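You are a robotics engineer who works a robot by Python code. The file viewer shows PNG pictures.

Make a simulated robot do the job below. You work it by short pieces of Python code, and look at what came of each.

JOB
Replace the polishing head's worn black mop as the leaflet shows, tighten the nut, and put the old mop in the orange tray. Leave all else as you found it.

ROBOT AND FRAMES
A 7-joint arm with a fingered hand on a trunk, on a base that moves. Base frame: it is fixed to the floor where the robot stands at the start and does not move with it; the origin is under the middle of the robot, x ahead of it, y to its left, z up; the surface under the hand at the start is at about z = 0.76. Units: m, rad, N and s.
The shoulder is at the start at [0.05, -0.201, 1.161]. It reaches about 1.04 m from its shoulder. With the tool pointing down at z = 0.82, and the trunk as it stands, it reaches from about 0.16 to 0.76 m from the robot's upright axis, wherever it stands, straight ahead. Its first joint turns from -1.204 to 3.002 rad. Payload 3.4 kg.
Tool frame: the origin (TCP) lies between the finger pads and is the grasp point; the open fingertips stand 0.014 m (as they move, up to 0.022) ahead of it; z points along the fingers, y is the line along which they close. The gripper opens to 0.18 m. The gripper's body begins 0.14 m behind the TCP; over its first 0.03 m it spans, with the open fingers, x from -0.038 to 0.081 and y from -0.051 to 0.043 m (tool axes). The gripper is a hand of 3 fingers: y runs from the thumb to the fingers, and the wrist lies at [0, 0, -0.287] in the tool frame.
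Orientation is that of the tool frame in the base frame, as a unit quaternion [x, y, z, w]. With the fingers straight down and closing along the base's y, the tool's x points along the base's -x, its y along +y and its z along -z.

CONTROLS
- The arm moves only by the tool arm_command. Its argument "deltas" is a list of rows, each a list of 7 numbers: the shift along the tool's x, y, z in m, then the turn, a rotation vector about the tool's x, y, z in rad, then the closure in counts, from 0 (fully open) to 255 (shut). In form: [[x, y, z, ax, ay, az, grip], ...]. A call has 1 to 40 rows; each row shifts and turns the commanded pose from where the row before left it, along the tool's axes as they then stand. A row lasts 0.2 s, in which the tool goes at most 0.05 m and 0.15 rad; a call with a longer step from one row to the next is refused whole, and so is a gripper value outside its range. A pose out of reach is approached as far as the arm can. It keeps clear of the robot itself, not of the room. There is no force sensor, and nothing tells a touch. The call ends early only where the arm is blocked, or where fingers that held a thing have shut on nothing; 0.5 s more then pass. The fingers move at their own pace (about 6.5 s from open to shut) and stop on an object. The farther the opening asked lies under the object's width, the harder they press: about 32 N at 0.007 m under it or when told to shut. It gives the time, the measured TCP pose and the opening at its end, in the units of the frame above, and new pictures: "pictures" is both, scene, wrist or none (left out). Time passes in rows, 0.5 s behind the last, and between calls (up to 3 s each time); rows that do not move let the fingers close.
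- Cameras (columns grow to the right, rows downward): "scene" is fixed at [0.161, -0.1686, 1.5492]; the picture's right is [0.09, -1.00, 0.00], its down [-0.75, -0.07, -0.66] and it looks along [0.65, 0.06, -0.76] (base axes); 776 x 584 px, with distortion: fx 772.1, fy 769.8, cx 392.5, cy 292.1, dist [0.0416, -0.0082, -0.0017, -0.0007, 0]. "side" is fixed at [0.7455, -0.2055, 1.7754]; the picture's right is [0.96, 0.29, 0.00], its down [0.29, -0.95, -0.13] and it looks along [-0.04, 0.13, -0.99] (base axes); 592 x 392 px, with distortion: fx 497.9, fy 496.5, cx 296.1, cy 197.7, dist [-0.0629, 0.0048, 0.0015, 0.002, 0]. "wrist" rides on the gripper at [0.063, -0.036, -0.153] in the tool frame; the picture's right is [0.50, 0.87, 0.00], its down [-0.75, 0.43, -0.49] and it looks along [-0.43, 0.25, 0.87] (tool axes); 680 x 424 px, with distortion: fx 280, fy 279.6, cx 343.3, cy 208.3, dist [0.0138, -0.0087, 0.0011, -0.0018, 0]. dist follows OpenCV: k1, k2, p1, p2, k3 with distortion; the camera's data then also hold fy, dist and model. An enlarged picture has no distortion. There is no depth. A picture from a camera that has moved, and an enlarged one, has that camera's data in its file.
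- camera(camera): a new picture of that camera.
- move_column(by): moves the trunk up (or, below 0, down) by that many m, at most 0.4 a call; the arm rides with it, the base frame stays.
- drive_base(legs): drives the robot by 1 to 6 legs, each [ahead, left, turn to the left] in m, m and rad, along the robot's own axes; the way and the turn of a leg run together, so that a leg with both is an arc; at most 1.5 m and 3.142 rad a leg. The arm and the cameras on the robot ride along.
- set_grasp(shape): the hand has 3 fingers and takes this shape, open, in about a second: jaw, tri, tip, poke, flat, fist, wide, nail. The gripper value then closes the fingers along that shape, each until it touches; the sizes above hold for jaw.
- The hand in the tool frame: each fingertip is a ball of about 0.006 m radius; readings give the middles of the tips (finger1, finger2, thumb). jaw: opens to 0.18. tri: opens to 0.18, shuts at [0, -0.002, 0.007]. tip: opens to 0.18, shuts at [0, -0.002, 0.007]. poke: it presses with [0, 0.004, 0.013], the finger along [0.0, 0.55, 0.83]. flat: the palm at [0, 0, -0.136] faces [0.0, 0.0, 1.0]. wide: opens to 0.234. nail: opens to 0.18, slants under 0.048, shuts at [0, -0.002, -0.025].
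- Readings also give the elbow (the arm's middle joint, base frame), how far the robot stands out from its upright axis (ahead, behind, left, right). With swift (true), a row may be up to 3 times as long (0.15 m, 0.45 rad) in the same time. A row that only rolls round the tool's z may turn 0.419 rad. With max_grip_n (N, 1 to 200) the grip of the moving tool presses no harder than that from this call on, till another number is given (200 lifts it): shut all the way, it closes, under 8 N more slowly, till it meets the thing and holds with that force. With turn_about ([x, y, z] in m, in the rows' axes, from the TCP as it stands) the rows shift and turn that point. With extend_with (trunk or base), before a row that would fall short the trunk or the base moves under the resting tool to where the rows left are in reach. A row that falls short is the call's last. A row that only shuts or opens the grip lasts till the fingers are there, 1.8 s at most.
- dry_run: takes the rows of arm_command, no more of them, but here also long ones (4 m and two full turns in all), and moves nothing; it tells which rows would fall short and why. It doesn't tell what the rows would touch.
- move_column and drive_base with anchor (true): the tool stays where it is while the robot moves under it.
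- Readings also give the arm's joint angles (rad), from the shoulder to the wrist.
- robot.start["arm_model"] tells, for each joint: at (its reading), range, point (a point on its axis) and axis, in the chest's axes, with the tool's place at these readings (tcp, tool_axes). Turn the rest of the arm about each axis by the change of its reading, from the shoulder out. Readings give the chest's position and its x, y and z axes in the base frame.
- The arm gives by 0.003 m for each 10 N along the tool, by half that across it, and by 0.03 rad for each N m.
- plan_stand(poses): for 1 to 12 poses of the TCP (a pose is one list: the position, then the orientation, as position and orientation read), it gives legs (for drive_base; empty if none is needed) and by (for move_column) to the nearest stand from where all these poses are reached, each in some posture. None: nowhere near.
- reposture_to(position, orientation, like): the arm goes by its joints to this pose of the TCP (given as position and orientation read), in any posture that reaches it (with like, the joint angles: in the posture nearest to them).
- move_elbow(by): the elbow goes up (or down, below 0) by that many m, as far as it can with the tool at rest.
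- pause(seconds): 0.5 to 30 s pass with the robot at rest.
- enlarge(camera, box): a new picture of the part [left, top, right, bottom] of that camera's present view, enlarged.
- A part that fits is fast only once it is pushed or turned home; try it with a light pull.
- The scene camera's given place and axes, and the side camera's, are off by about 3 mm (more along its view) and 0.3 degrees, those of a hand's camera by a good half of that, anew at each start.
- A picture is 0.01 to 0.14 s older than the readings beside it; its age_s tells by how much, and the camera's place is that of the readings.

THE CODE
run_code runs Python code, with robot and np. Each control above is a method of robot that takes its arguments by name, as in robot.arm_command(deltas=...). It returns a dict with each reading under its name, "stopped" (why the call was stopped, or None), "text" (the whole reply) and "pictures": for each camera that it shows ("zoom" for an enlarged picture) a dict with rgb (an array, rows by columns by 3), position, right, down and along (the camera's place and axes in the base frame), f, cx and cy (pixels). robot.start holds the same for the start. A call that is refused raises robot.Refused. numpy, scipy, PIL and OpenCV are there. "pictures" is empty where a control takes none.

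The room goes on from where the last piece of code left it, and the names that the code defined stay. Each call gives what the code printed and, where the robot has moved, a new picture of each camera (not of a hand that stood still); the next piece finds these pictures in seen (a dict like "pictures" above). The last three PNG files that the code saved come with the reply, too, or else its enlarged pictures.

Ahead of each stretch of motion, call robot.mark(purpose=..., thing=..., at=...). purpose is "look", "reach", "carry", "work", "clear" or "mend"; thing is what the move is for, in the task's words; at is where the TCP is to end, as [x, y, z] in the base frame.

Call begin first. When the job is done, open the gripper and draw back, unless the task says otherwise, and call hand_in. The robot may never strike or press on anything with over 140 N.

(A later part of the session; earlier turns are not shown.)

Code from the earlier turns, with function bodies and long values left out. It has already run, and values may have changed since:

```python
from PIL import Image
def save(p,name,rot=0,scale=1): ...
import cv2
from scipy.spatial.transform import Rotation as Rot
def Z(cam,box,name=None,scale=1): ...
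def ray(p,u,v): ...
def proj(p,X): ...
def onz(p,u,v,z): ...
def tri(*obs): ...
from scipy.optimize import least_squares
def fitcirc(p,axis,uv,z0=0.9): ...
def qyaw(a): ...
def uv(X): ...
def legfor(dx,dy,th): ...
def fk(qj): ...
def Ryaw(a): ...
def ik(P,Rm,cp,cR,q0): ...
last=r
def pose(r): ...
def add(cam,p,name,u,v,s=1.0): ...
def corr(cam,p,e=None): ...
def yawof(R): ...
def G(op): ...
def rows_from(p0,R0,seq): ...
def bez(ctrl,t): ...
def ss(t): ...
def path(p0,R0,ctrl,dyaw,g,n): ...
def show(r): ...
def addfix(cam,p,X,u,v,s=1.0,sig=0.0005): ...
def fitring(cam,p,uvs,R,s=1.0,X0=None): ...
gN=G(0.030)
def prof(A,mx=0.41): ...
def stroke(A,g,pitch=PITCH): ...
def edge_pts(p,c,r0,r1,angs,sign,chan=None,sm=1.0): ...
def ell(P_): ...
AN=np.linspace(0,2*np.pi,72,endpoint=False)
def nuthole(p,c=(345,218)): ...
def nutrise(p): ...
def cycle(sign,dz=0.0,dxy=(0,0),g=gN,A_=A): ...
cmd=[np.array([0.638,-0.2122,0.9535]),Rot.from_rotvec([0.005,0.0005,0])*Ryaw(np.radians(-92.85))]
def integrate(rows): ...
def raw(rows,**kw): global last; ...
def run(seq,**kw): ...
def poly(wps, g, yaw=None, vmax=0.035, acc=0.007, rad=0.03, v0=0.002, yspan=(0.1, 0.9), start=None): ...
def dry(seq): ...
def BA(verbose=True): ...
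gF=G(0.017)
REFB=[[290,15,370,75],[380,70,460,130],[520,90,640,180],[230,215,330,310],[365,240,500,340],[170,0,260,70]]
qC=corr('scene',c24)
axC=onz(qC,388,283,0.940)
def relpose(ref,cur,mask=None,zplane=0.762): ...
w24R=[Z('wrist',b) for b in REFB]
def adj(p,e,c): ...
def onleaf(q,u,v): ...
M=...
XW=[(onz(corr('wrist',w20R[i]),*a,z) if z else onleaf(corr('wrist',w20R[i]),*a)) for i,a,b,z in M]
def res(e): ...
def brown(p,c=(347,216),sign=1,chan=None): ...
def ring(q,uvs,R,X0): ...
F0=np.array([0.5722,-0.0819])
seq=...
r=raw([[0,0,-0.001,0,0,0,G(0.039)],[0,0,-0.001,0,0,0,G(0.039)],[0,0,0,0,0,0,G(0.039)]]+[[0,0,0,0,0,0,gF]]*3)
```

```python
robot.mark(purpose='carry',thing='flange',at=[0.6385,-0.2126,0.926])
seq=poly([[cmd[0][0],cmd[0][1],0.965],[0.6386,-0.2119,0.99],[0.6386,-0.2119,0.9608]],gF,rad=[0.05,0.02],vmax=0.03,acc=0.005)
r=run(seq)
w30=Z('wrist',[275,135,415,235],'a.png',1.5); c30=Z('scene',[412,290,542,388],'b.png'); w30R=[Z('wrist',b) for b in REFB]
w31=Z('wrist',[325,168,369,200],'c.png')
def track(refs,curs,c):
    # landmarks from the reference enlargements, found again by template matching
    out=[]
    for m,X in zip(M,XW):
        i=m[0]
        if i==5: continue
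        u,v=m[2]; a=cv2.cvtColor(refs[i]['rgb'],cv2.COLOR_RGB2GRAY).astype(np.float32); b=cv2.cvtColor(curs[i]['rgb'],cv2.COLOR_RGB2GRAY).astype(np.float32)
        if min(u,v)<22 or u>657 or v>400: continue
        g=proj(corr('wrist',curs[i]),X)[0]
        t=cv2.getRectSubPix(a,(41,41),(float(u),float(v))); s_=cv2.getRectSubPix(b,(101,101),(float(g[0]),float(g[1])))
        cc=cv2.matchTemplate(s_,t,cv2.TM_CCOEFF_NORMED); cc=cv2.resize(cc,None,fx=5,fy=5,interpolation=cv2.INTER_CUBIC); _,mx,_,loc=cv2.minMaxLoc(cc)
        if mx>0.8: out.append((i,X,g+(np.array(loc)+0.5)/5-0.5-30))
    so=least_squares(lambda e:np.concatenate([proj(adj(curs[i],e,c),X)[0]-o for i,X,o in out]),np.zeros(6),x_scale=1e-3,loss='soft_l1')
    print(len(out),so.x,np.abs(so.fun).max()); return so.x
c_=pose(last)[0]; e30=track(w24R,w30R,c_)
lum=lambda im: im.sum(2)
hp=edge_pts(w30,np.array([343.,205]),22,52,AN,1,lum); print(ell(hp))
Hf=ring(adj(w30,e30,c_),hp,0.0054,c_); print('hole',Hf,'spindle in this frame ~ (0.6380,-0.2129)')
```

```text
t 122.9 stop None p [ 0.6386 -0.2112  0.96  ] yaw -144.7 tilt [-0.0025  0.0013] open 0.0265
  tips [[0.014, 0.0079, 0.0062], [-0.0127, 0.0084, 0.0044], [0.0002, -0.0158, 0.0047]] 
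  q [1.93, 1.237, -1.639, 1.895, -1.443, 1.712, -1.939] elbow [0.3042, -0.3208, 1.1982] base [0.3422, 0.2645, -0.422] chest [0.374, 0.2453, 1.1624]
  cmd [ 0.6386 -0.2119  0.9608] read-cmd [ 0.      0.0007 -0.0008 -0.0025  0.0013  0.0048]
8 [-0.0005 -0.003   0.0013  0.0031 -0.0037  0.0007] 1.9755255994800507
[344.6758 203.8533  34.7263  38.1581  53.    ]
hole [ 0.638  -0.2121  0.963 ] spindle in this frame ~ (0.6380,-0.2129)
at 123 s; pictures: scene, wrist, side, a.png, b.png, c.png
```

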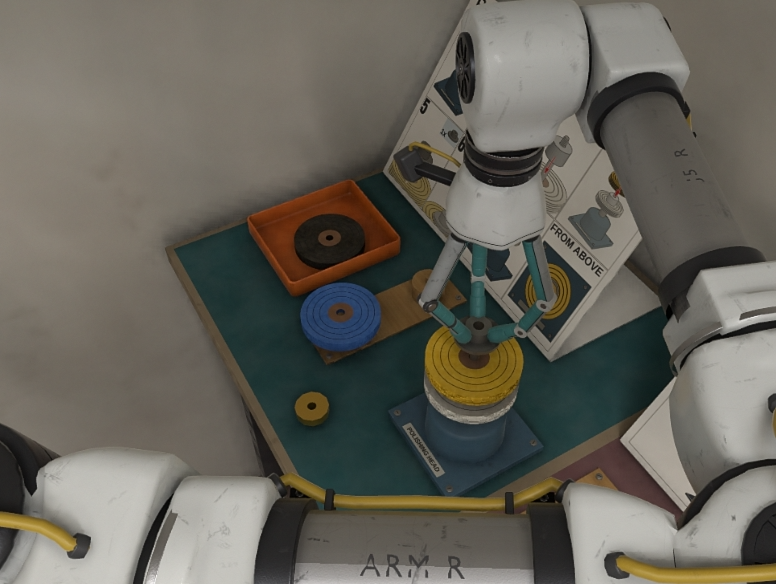

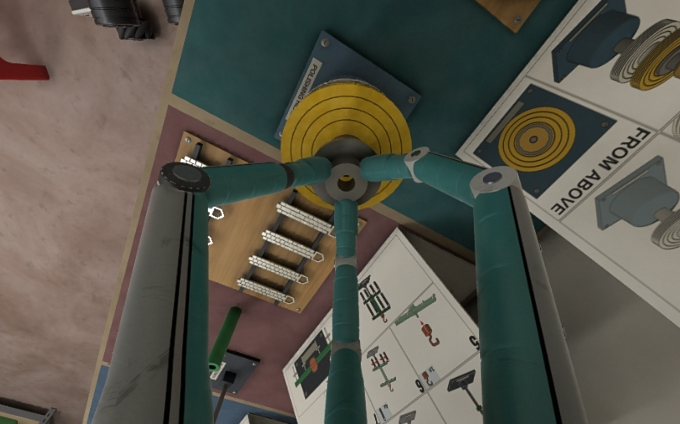

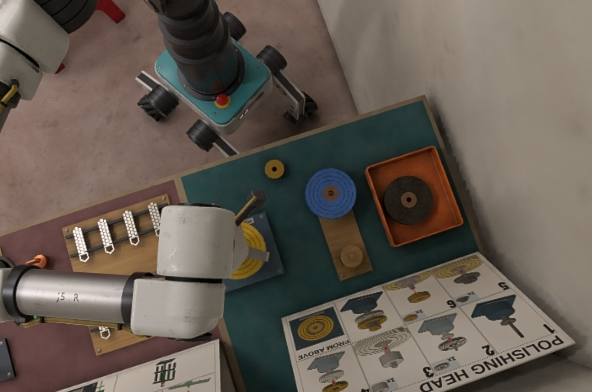

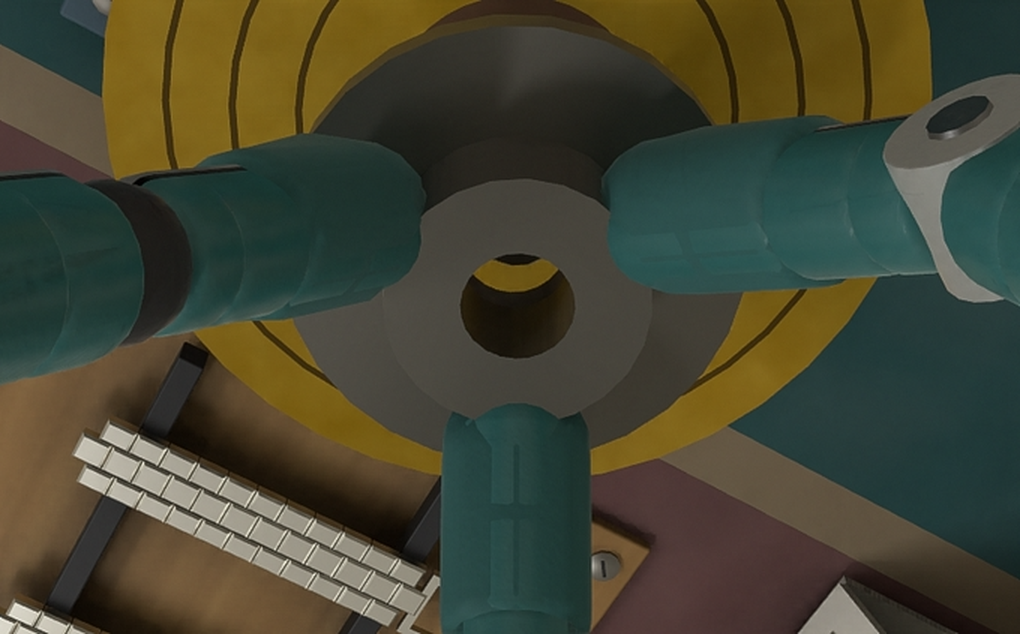

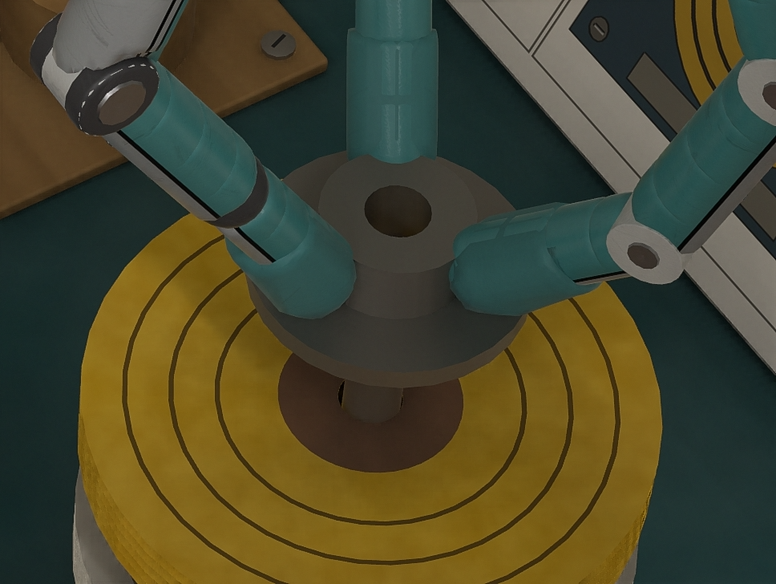

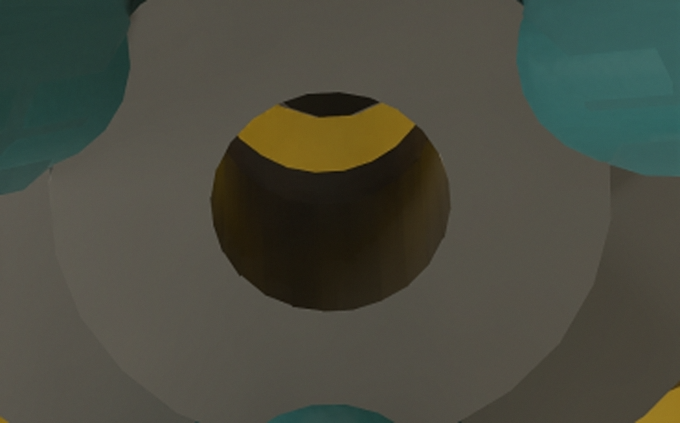

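```python
qW=adj(w31,e30,c_)
for z in (0.958,0.959,0.960,0.961):
    print(z,'scene',(onz(qC,398,211.5,z)-axC)[:2],'wrist top',(onz(qW,331,201.5,z+0.0008)-[0.6380,-0.2129,0])[:2])
    a=onz(qW,327,172,z+0.0008-0.016); b=onz(qW,331,117,0.9398); far=np.array([-0.423,-0.906,0])
    print('    through hole',((a-far*0.0054)-(b-far*0.005))[:2])
```

```text
0.958 scene [ 0.0009 -0.0001] wrist top [-0.0007 -0.0009]
    through hole [-0.0008 -0.0012]
0.959 scene [ 0.0001 -0.    ] wrist top [-0.0005 -0.0005]
    through hole [-0.0006 -0.0007]
0.96 scene [-0.0007  0.    ] wrist top [-0.0003 -0.0001]
    through hole [-0.0004 -0.0003]
0.961 scene [-0.0015  0.0001] wrist top [-0.0002  0.0003]
    through hole [-0.0002  0.0001]
at 123 s; pictures: none, as the robot has not moved
```

```python
p=cmd[0].copy(); R=cmd[1]
seq=[(p+[0.0003,0,-z],R,gF) for z in (0.001,0.003,0.005,0.007,0.009)]
r=run(seq)
w32=Z('wrist',[275,135,415,235],'a.png',1.5); c32=Z('scene',[412,290,542,388],'b.png')
```

```text
t 124.7 stop None p [ 0.6394 -0.2128  0.9535] yaw -144.7 tilt [-0.0025  0.0013] open 0.0265
  tips [[0.014, 0.0079, 0.0062], [-0.0121, 0.008, 0.0054], [0.0002, -0.0158, 0.0047]] 
  q [1.915, 1.241, -1.644, 1.901, -1.454, 1.693, -1.937] elbow [0.304, -0.3232, 1.1971] base [0.3422, 0.2645, -0.422] chest [0.374, 0.2453, 1.1623]
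  cmd [ 0.6389 -0.2119  0.9518] read-cmd [ 0.0005 -0.0009  0.0017 -0.0025  0.0013  0.0048]
at 125 s; pictures: scene, wrist, side, a.png, b.png
```

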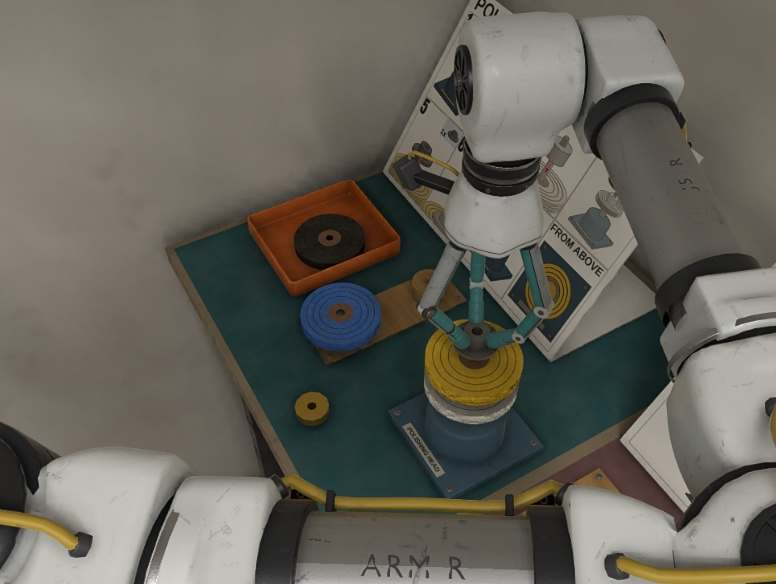

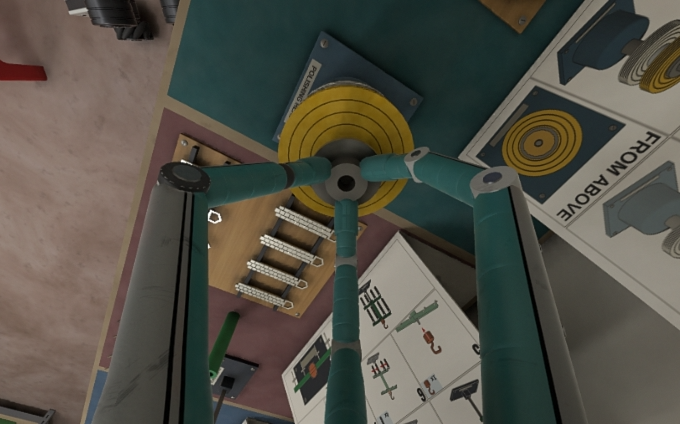

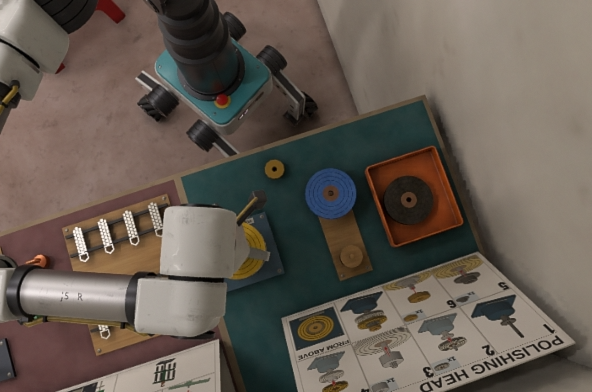

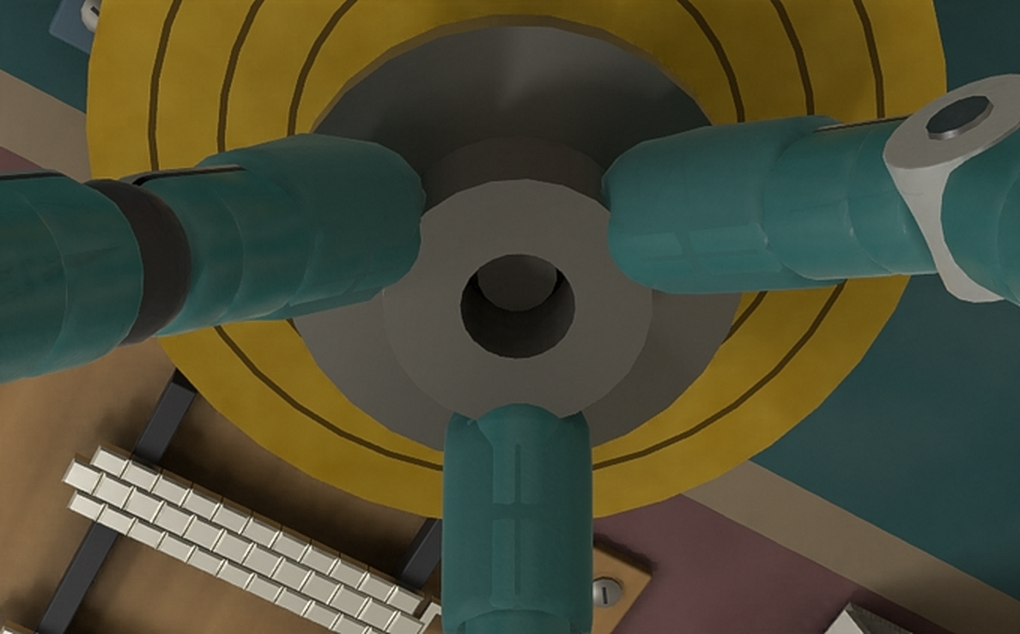

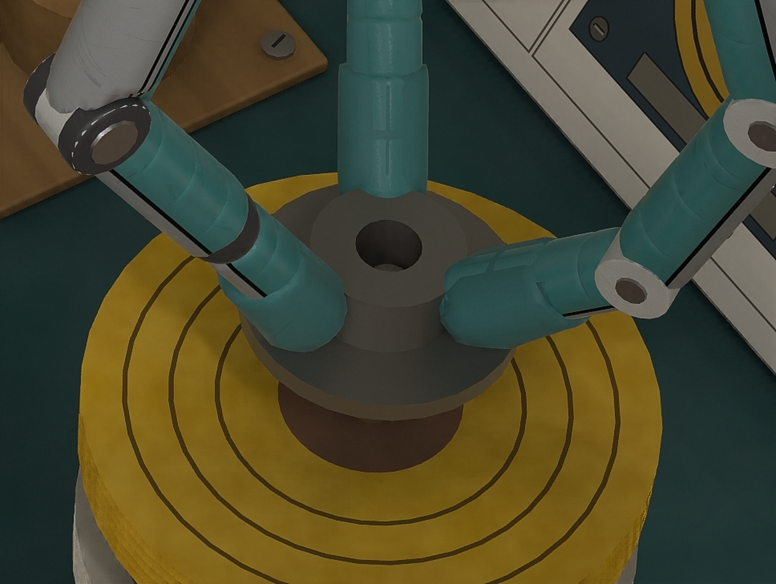

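```python
p=cmd[0].copy(); R=cmd[1]
zs=np.cumsum([0.002,0.005,0.007,0.0065,0.004,0.0025,0.0012])
r=run([(p+[-0.0002,-0.0003,-z],R,gF) for z in zs])
w33=Z('wrist',[275,135,415,235],'a.png',1.5); c33=Z('scene',[412,290,542,388],'b.png')
sN=Z('side',[254,155,296,183],'c.png')
```

```text
t 126.3 stop None p [ 0.6372 -0.2119  0.9258] yaw -144.8 tilt [-0.0038 -0.0012] open 0.0265
  tips [[0.014, 0.0079, 0.0062], [-0.0132, 0.0085, 0.0044], [-0.0002, -0.0163, 0.0059]] 
  q [1.909, 1.248, -1.705, 1.915, -1.48, 1.632, -1.939] elbow [0.3005, -0.3248, 1.1915] base [0.3422, 0.2645, -0.422] chest [0.3739, 0.2454, 1.1621]
  cmd [ 0.6387 -0.2122  0.9236] read-cmd [-0.0015  0.0003  0.0022 -0.0038 -0.0012  0.0029]
at 126 s; pictures: scene, wrist, side, a.png, b.png, c.png
```

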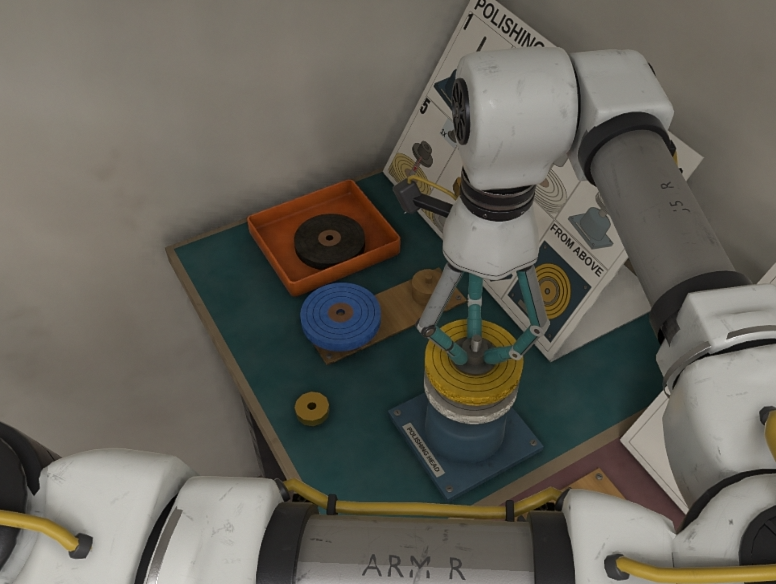

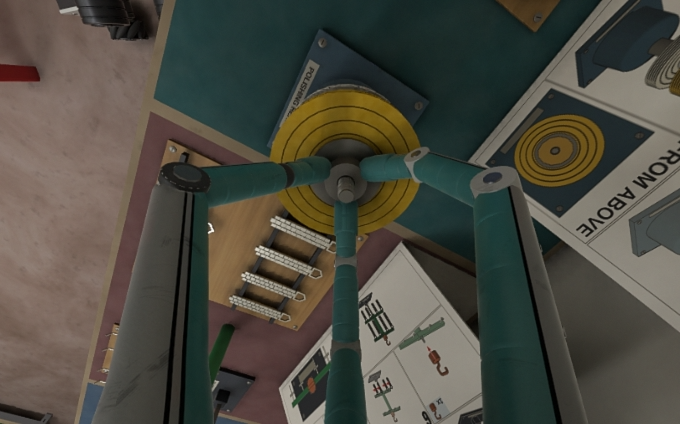

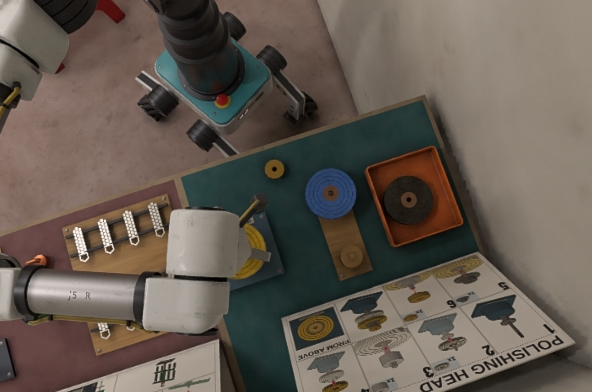

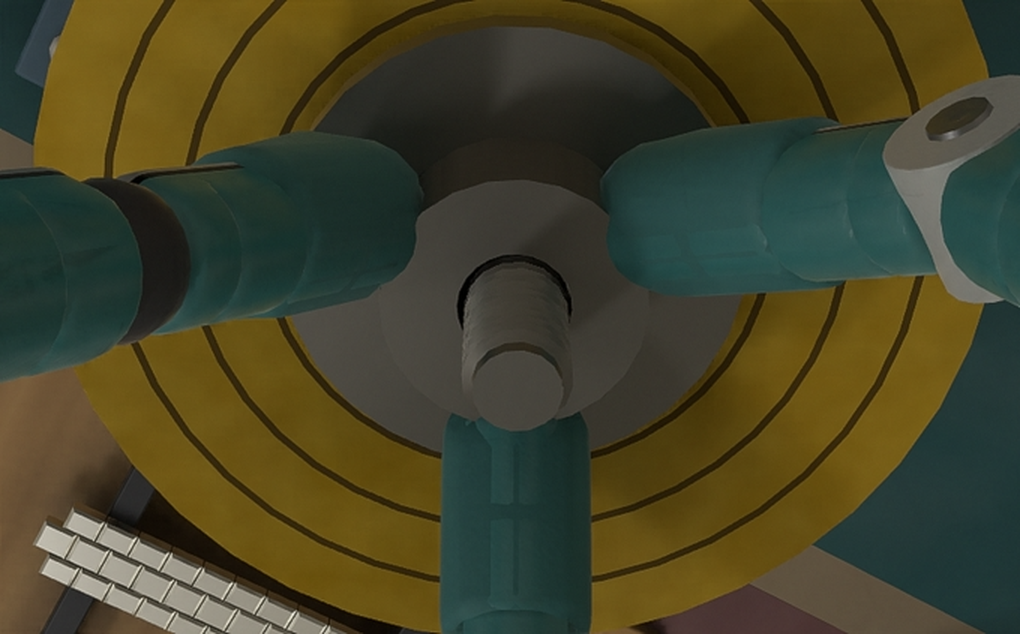

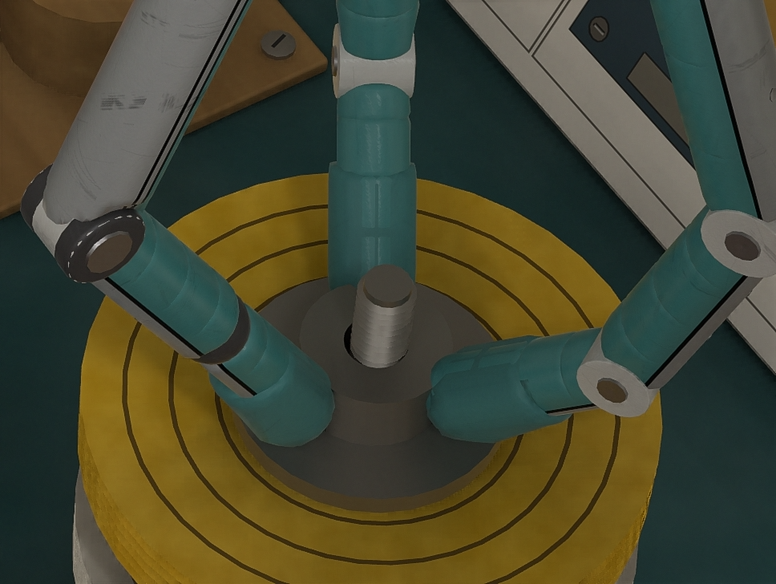

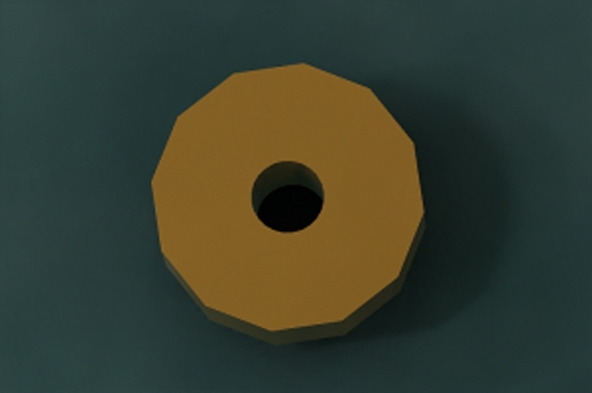

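```python
qS=corr('side',sN); nc=onz(qS,287.5,196.5,0.778); print(nc,[round(np.degrees(np.arctan2(*(onz(qS,u,v,0.778)-nc)[1::-1]))%30,1) for u,v in [(303,63),(370,89),(414,143),(424,212),(272,331),(151,182),(177,118)]])
robot.mark(purpose='clear',thing='flange',at=[0.6386,-0.2122,0.925])
r=raw([[0,0,0,0,0,0,G(0.044)]])
robot.mark(purpose='reach',thing='nut',at=[0.6466,-0.0335,0.778])
seq=poly([[cmd[0][0],cmd[0][1],0.985],[0.6463,-0.0333,0.96],[0.6463,-0.0333,0.7772]],G(0.053),yaw=-93.5,rad=[0.025,0.07],vmax=0.035,acc=0.006,yspan=(0.1,0.85))
r=run(seq)
w34=Z('wrist',[275,135,415,235],'a.png',1.5); print(nuthole(w34)); c34=Z('scene',[412,290,542,388],'b.png')
```

```text
[ 0.6469 -0.0334  0.778 ] [np.float64(10.8), np.float64(10.1), np.float64(10.3), np.float64(10.4), np.float64(10.8), np.float64(10.8), np.float64(11.2)]
t 127.8 stop None p [ 0.6384 -0.212   0.9247] yaw -144.7 tilt [-0.0025  0.0013] open 0.0458
  tips [[0.0262, 0.0149, 0.0071], [-0.025, 0.0146, 0.0067], [0.0005, -0.0281, 0.0066]] 
  q [1.908, 1.25, -1.705, 1.913, -1.48, 1.63, -1.939] elbow [0.3046, -0.3253, 1.1913] base [0.3422, 0.2645, -0.422] chest [0.3739, 0.2454, 1.162]
  cmd [ 0.6387 -0.2122  0.9236] read-cmd [-0.0003  0.0002  0.0011 -0.0025  0.0013  0.0048]
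t 131.8 stop None p [ 0.6466 -0.0326  0.7778] yaw -93.8 tilt [-0.0029 -0.0027] open 0.0533
  tips [[0.0275, 0.0162, 0.0075], [-0.0295, 0.0171, 0.0069], [0.0003, -0.0323, 0.0067]] 
  q [1.639, 0.906, -1.803, 2.128, -1.737, 1.367, -2.25] elbow [0.4346, -0.3065, 1.1479] base [0.3422, 0.2645, -0.422] chest [0.3742, 0.2482, 1.1636]
  cmd [ 0.6463 -0.0333  0.7772] read-cmd [ 0.0003  0.0007  0.0006 -0.0029 -0.0027 -0.0054]
[345.7117 218.2051  33.3408  36.8638  72.    ]
at 132 s; pictures: scene, wrist, side, a.png, b.png
```

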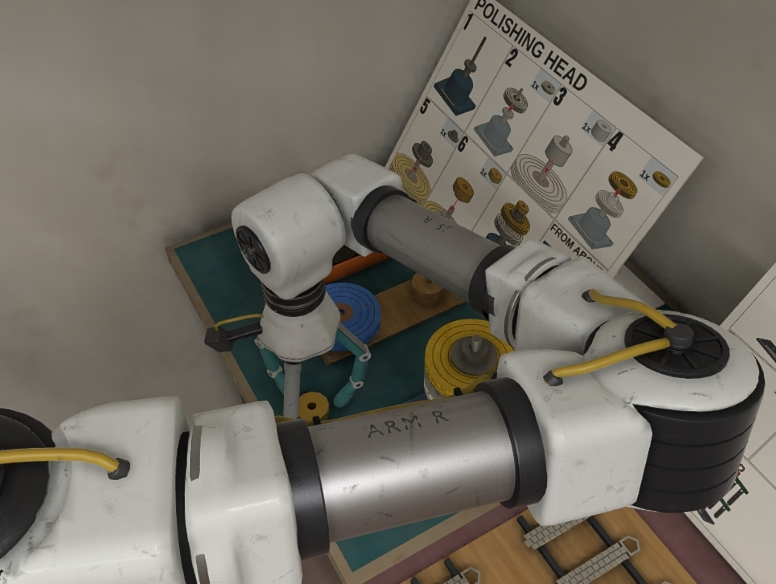

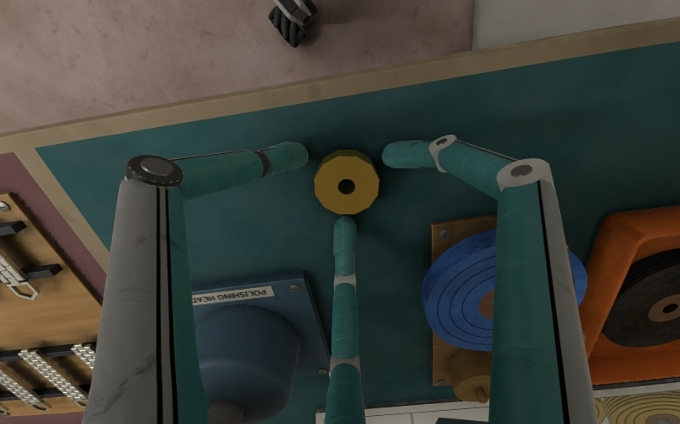

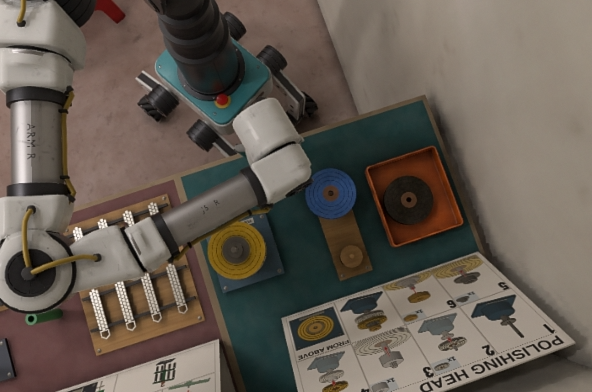

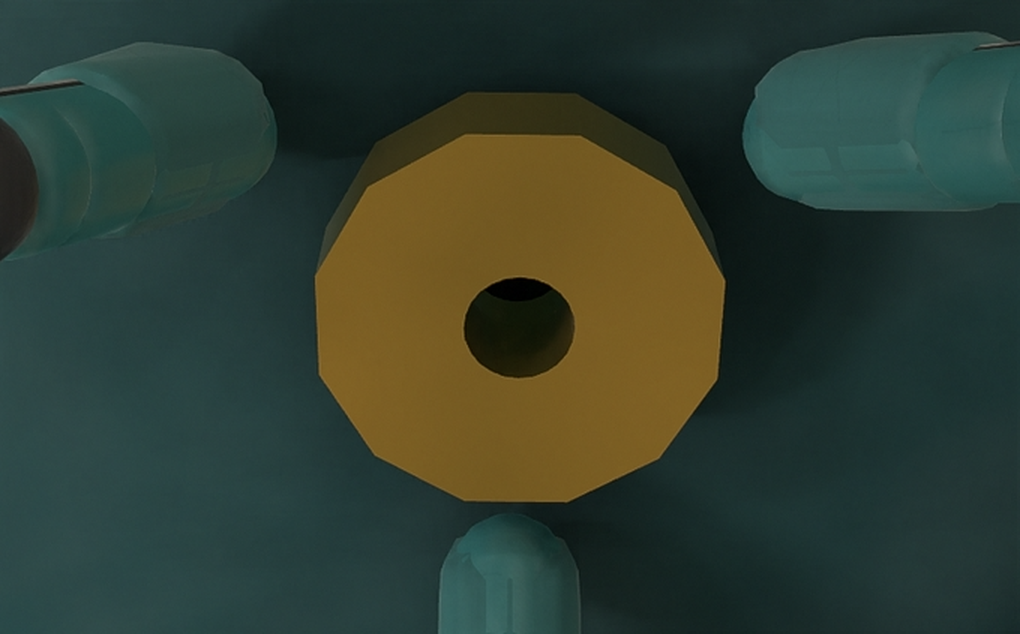

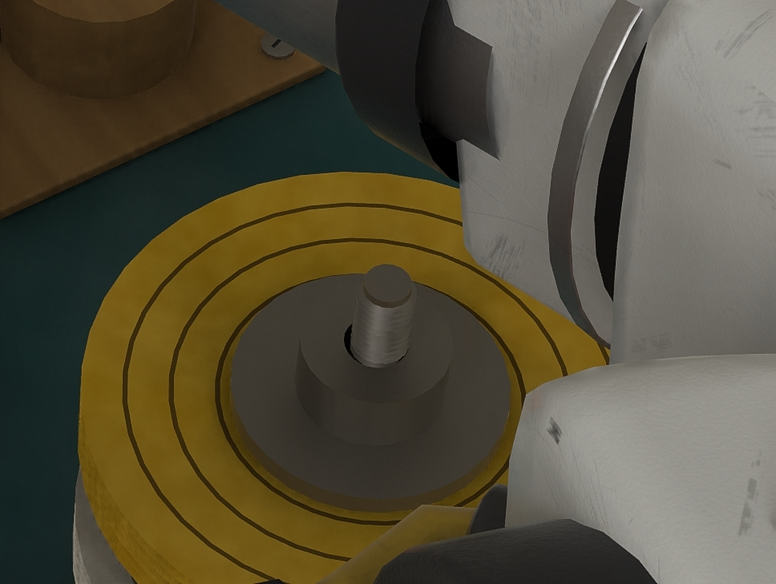

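```python
r=raw([[0,0,0,0,0,0,gN]]*3,max_grip_n=200)
w35=Z('wrist',[275,135,415,235]); print(nuthole(w35))
if 0.033<r['opening']<0.042 and not r['stopped']:
    robot.mark(purpose='carry',thing='nut',at=[0.6385,-0.2125,0.95])
    seq=poly([[cmd[0][0],cmd[0][1],0.96],[0.6387,-0.2120,0.99],[0.6387,-0.2120,0.9585]],gN,yaw=-96,rad=[0.07,0.022],vmax=0.035,acc=0.005)
    r=run(seq)
    w36=Z('wrist',[275,135,415,235],'a.png',1.5); c36=Z('scene',[412,290,542,388],'b.png'); w37=Z('wrist',[325,170,369,202],'c.png'); print(nuthole(w36))
```

```text
t 133.2 stop None p [ 0.6466 -0.0327  0.7774] yaw -93.8 tilt [-0.0029 -0.0027] open 0.038
  tips [[0.0184, 0.0121, 0.0055], [-0.0197, 0.0122, 0.0072], [0.0008, -0.0214, 0.0047]] 
  q [1.637, 0.906, -1.803, 2.128, -1.738, 1.367, -2.25] elbow [0.4346, -0.3065, 1.1479] base [0.3422, 0.2645, -0.422] chest [0.3743, 0.2482, 1.1636]
  cmd [ 0.6463 -0.0333  0.7772] read-cmd [ 0.0003  0.0006  0.0002 -0.0029 -0.0027 -0.0054]
[350.9428 225.1559  32.9305  37.1468  72.    ]
t 137.2 stop None p [ 0.6379 -0.212   0.959 ] yaw -95.9 tilt [-0.0016 -0.0042] open 0.038
  tips [[0.0184, 0.0121, 0.0055], [-0.019, 0.0129, 0.0049], [0.0008, -0.0214, 0.0047]] 
  q [1.927, 1.239, -1.639, 1.899, -1.445, 1.707, -2.789] elbow [0.3032, -0.325, 1.1989] base [0.3422, 0.2645, -0.422] chest [0.3749, 0.2463, 1.1627]
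  cmd [ 0.6387 -0.212   0.9585] read-cmd [-0.0008  0.      0.0005 -0.0016 -0.0042  0.0015]
[347.1473 224.1565  33.3004  37.267   72.    ]
at 137 s; pictures: scene, wrist, side, a.png, b.png, c.png
```

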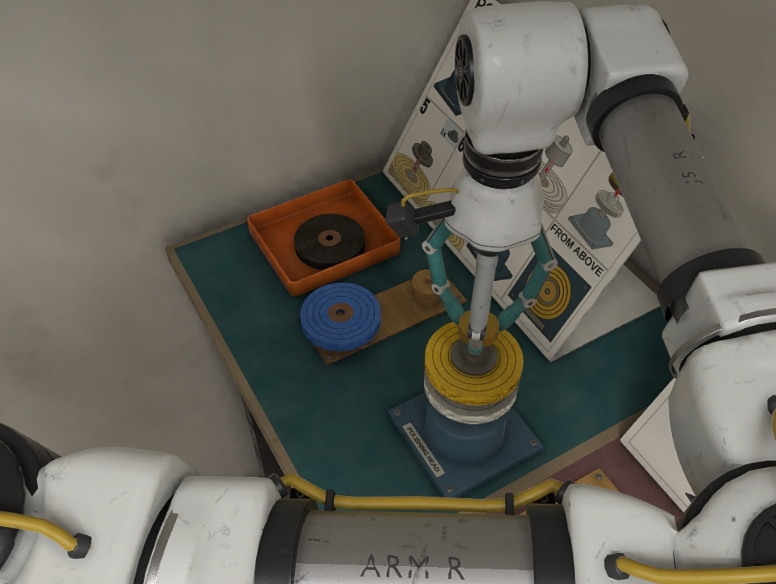

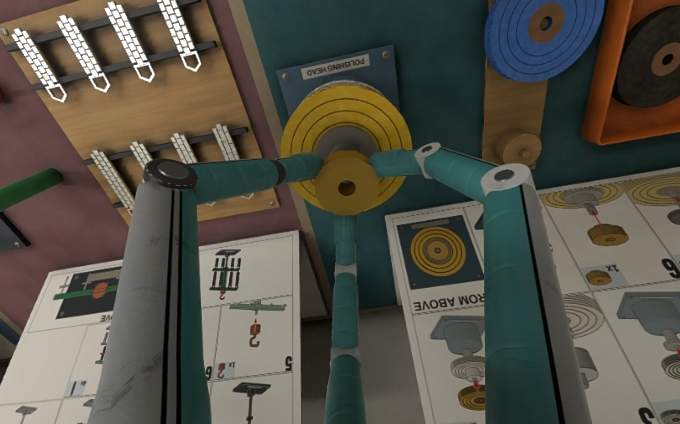

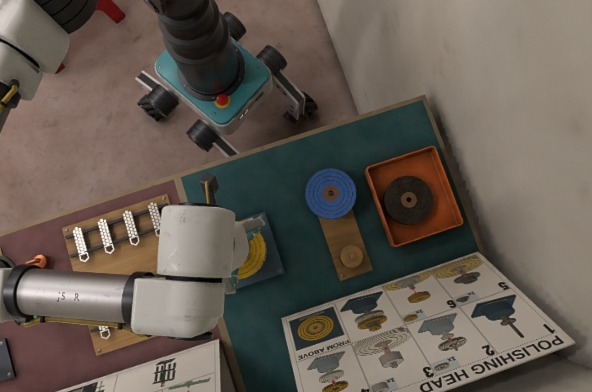

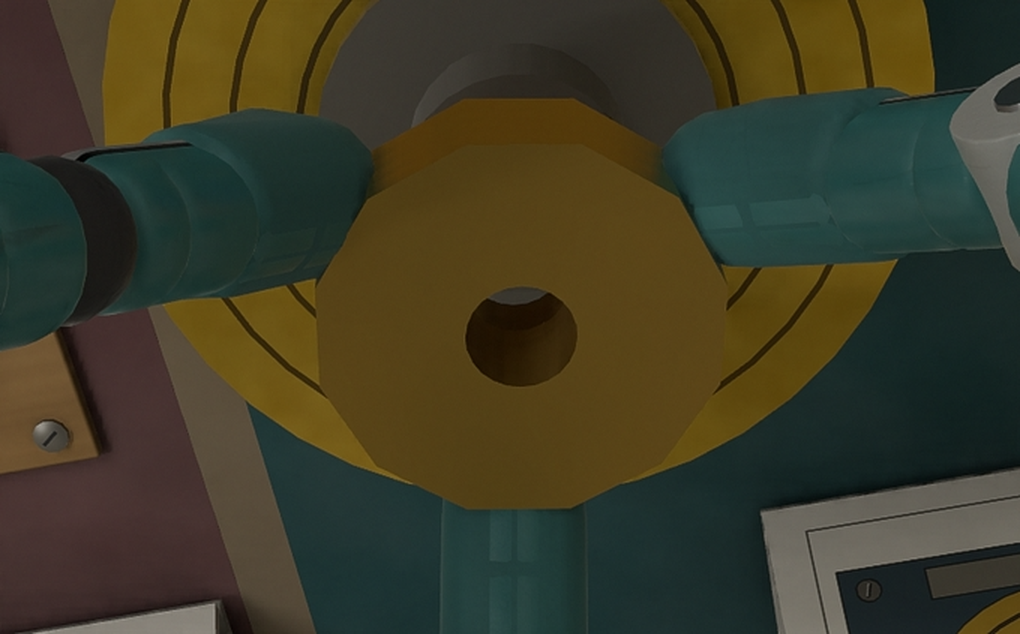

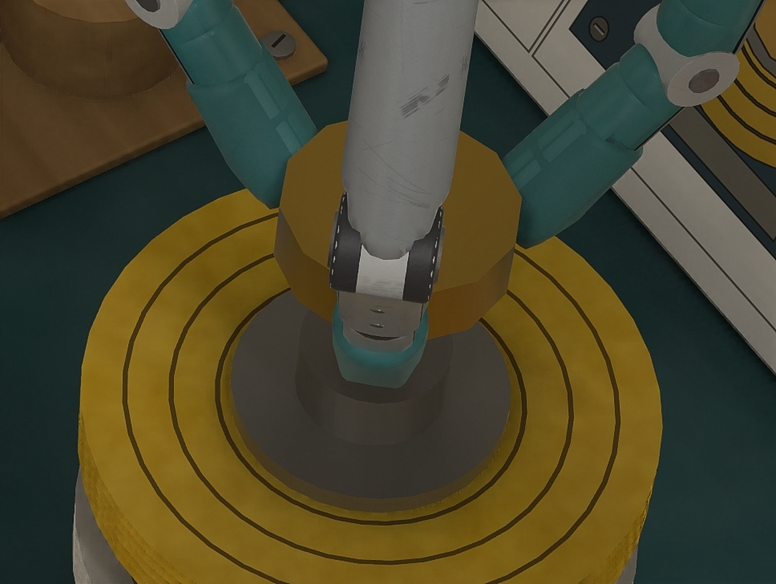

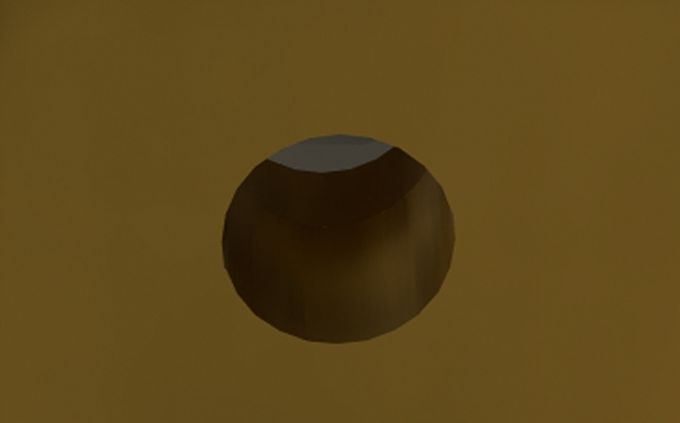

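```python
def boost(p,name,scale=1.5,lo=1,hi=99.5):
    im=p['rgb'].astype(float); a,b=np.percentile(im,[lo,hi]); im=np.clip((im-a)/(b-a),0,1)**0.8*255
    I=Image.fromarray(im.astype(np.uint8)); I.resize((int(I.width*scale),int(I.height*scale)),Image.LANCZOS).save(name)
w38=Z('wrist',[300,138,394,222]); boost(w38,'a.png',2)
c38=Z('scene',[450,303,510,353]); boost(c38,'b.png',1.5)
boost(w37,'c.png',2)
```

```text
at 137 s; pictures: a.png, b.png, c.png
```

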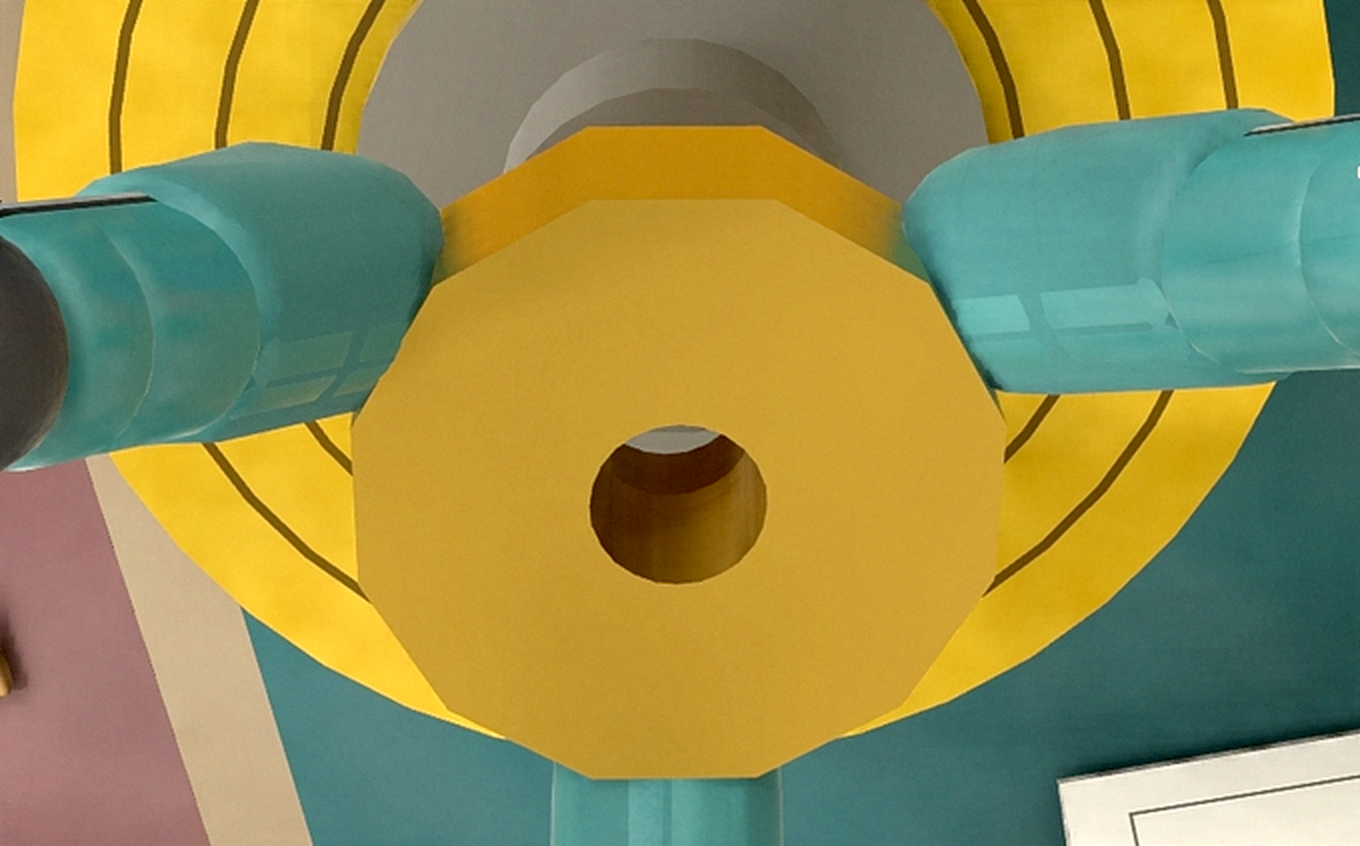

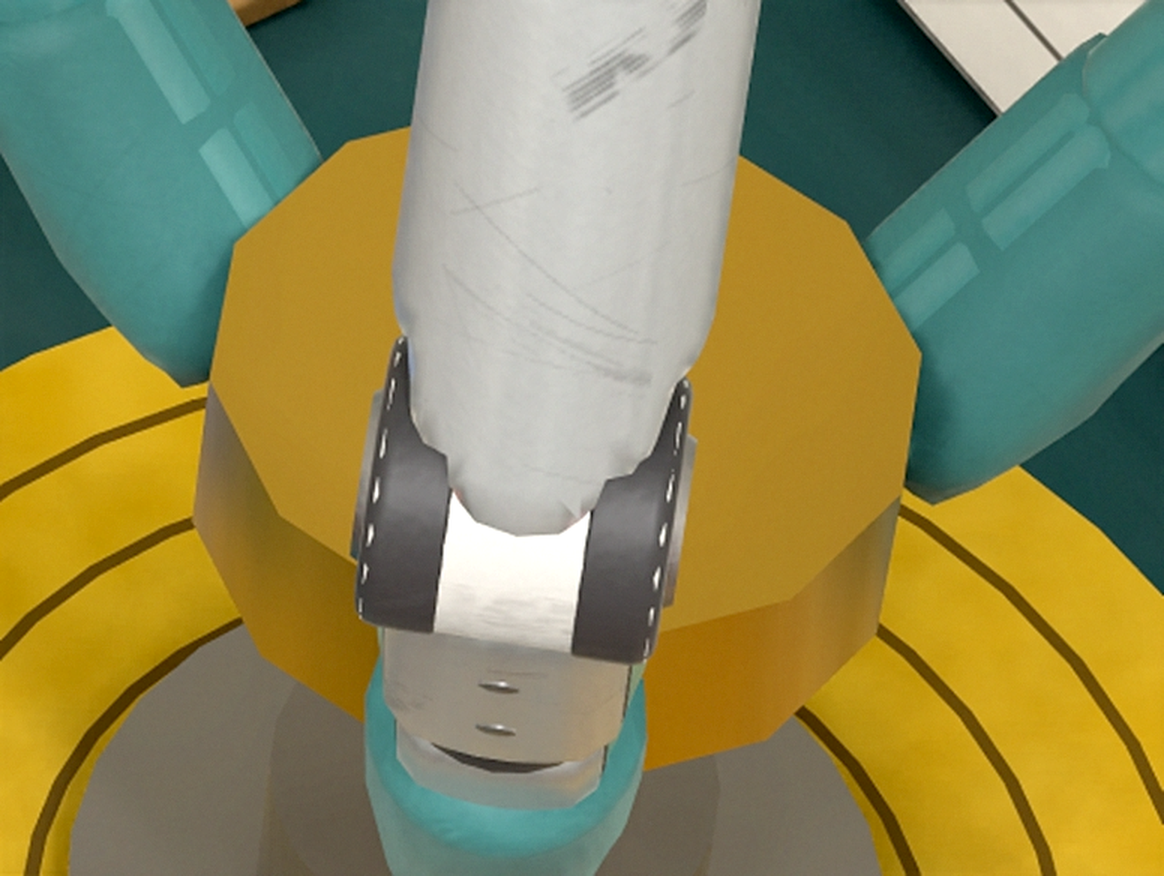

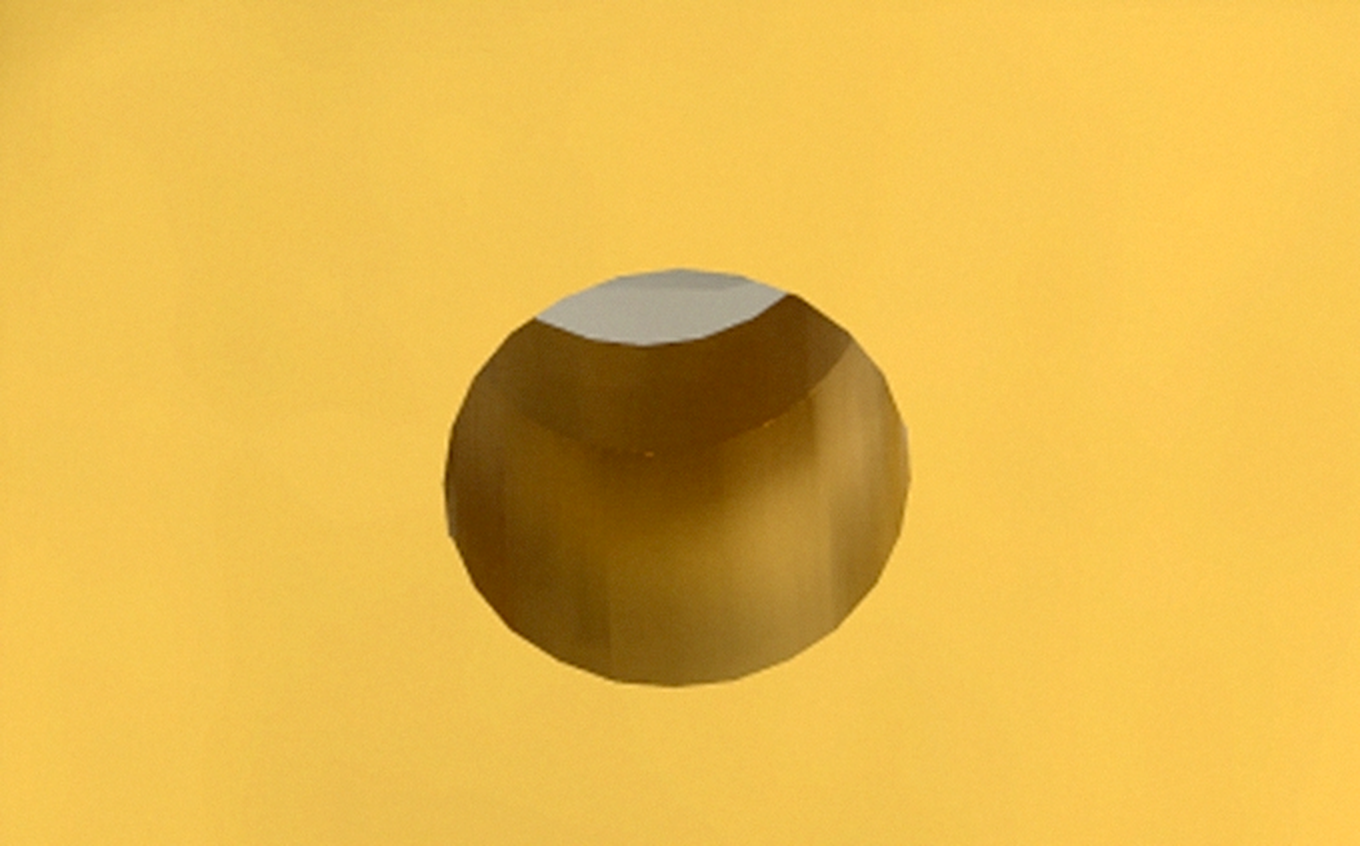

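```python
def fitnut(q,top,bot,s,X0,R=0.02,extra=None):
    U_=[((u+.5)/s-.5,(v+.5)/s-.5) for u,v in top+bot]; dz=[0]*len(top)+[-0.012]*len(bot)
    c0=np.mean([onz(q,*w,X0[2]) for w in U_[:len(top)]],0) if X0[0] is None else np.array(X0)
    an=np.array([np.arctan2(*(onz(q,*w,c0[2]+d)-c0)[1::-1]) for w,d in zip(U_,dz)])
    a0=np.angle(np.exp(12j*an).mean())/12; k=np.round((an-a0)/(np.pi/6))
    L=np.c_[R*np.cos(k*np.pi/6),R*np.sin(k*np.pi/6),dz]
    def W(x): return x[:3]+(Rot.from_rotvec([x[3],x[4],0])*Rot.from_euler('z',x[5])).apply(L)
    def res(x): return np.r_[(proj(q,W(x))-U_).ravel(),extra(x) if extra else []]
    so=least_squares(res,np.r_[c0,0,0,a0],x_scale=[1e-3]*3+[1e-2]*3)
    print(so.x[:3],'tilt deg',np.degrees(so.x[3:5]),'ang',round(np.degrees(so.x[5]),2),'res',np.abs(so.fun).max().round(2)); return so.x
topW=[(594,199),(775,199),(926,281),(1005,428),(992,584),(902,706),(755,778),(596,778),(448,705),(358,582),(352,430),(433,288)]; botW=[(588,126),(761,126)]
qW=corr('wrist',w38); xw=fitnut(qW,topW,botW,2,onz(qW,339,252,0.960))
topC=[(347,143),(235,242),(210,381),(280,517),(793,598),(904,492),(921,352),(846,221)]; botC=[(193,521),(262,657),(769,740),(879,633)]
qC2=corr('scene',c38)
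for z in (0.959,0.960,0.961): xc=fitnut(qC2,topC,botC,1.5,[0.6387,-0.2128,0.96],R=0.0201,extra=lambda x:[(x[2]-z)*1e5])
print('check, nut standing on the mat:')
q34=corr('wrist',w34); fitnut(q34,[(466,134),(581,136),(676,190),(725,280),(718,378),(660,458),(567,502),(464,501),(375,456),(319,375),(315,277),(368,187)],[(468,92),(577,94),(666,146),(375,143)],1.5,onz(q34,345.7,218.2,0.778))
q37=corr('wrist',w37); far=-np.array([np.cos(np.radians(114)),np.sin(np.radians(114)),0])
print('spindle from edge',onz(q37,338,144.5,0.939)-far*0.005,axC)
print('hole bottom from edge',onz(q37,320,172.5,xw[2]-0.018)-far*0.0054)
print('mop ring centre',ring(qW,[(u/2,v/2) for u,v in [(15,100),(1333,70),(245,612),(1100,605),(107,452),(1277,382),(430,712),(935,708)]],0.0502,[0.638,-0.212,0.907]))
print('mop by scene',onz(qC,371,397.5,0.9072))
```

```text
[ 0.6393 -0.2123  0.9613] tilt deg [0.8902 1.7963] ang 8.6 res 1.99
[ 0.6408 -0.2133  0.959 ] tilt deg [0.7007 2.3504] ang 8.83 res 2.0
[ 0.64   -0.2132  0.96  ] tilt deg [0.707  2.4252] ang 8.83 res 1.8
[ 0.6392 -0.2131  0.961 ] tilt deg [0.7132 2.5004] ang 8.83 res 1.59
check, nut standing on the mat:
[ 0.6468 -0.0326  0.7785] tilt deg [0.0123 0.2307] ang 10.49 res 1.01
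spindle from edge [ 0.6396 -0.2125  0.939 ] [ 0.6387 -0.2128  0.94  ]
hole bottom from edge [ 0.6384 -0.2121  0.9433]
mop ring centre [ 0.6394 -0.2119  0.9073]
mop by scene [ 0.6391 -0.2126  0.9072]
at 137 s; pictures: none, as the robot has not moved
```

```python
p=cmd[0].copy(); R=cmd[1]
nb_tool=R.inv().apply(np.array([0.0003,-0.0001,-0.016]))  # nut's bottom centre in the tool frame
nb=p+R.apply(nb_tool); seq=[]
for f,z in [(0.35,0.0003),(0.75,0.001),(1,0.002),(1,0.0035),(1,0.0055),(1,0.0075),(1,0.009)]:
    Rn=Rot.from_rotvec(-np.radians([0.75,2.25,0])*f)*R
    seq.append((nb+[0.0004*f,0,-z]-Rn.apply(nb_tool),Rn,gN))
r=run(seq)
w39=Z('wrist',[300,138,394,222]); boost(w39,'a.png',2)
c39=Z('scene',[450,308,510,358]); boost(c39,'b.png',1.5)
print(nuthole(Z('wrist',[275,135,415,235])))
```

```text
t 138.9 stop None p [ 0.6386 -0.212   0.9514] yaw -96.0 tilt [-0.0149 -0.0403] open 0.038
  tips [[0.0184, 0.0121, 0.0055], [-0.019, 0.0129, 0.0049], [0.0008, -0.0214, 0.0047]] 
  q [1.915, 1.269, -1.635, 1.941, -1.475, 1.665, -2.78] elbow [0.2962, -0.322, 1.1935] base [0.3422, 0.2645, -0.422] chest [0.3747, 0.2463, 1.1627]
  cmd [ 0.6385 -0.2118  0.9495] read-cmd [ 0.0001 -0.0002  0.0019 -0.0018 -0.001  -0.    ]
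[346.8528 224.1491  33.3004  37.2702  72.    ]
at 139 s; pictures: scene, wrist, side, a.png, b.png
```

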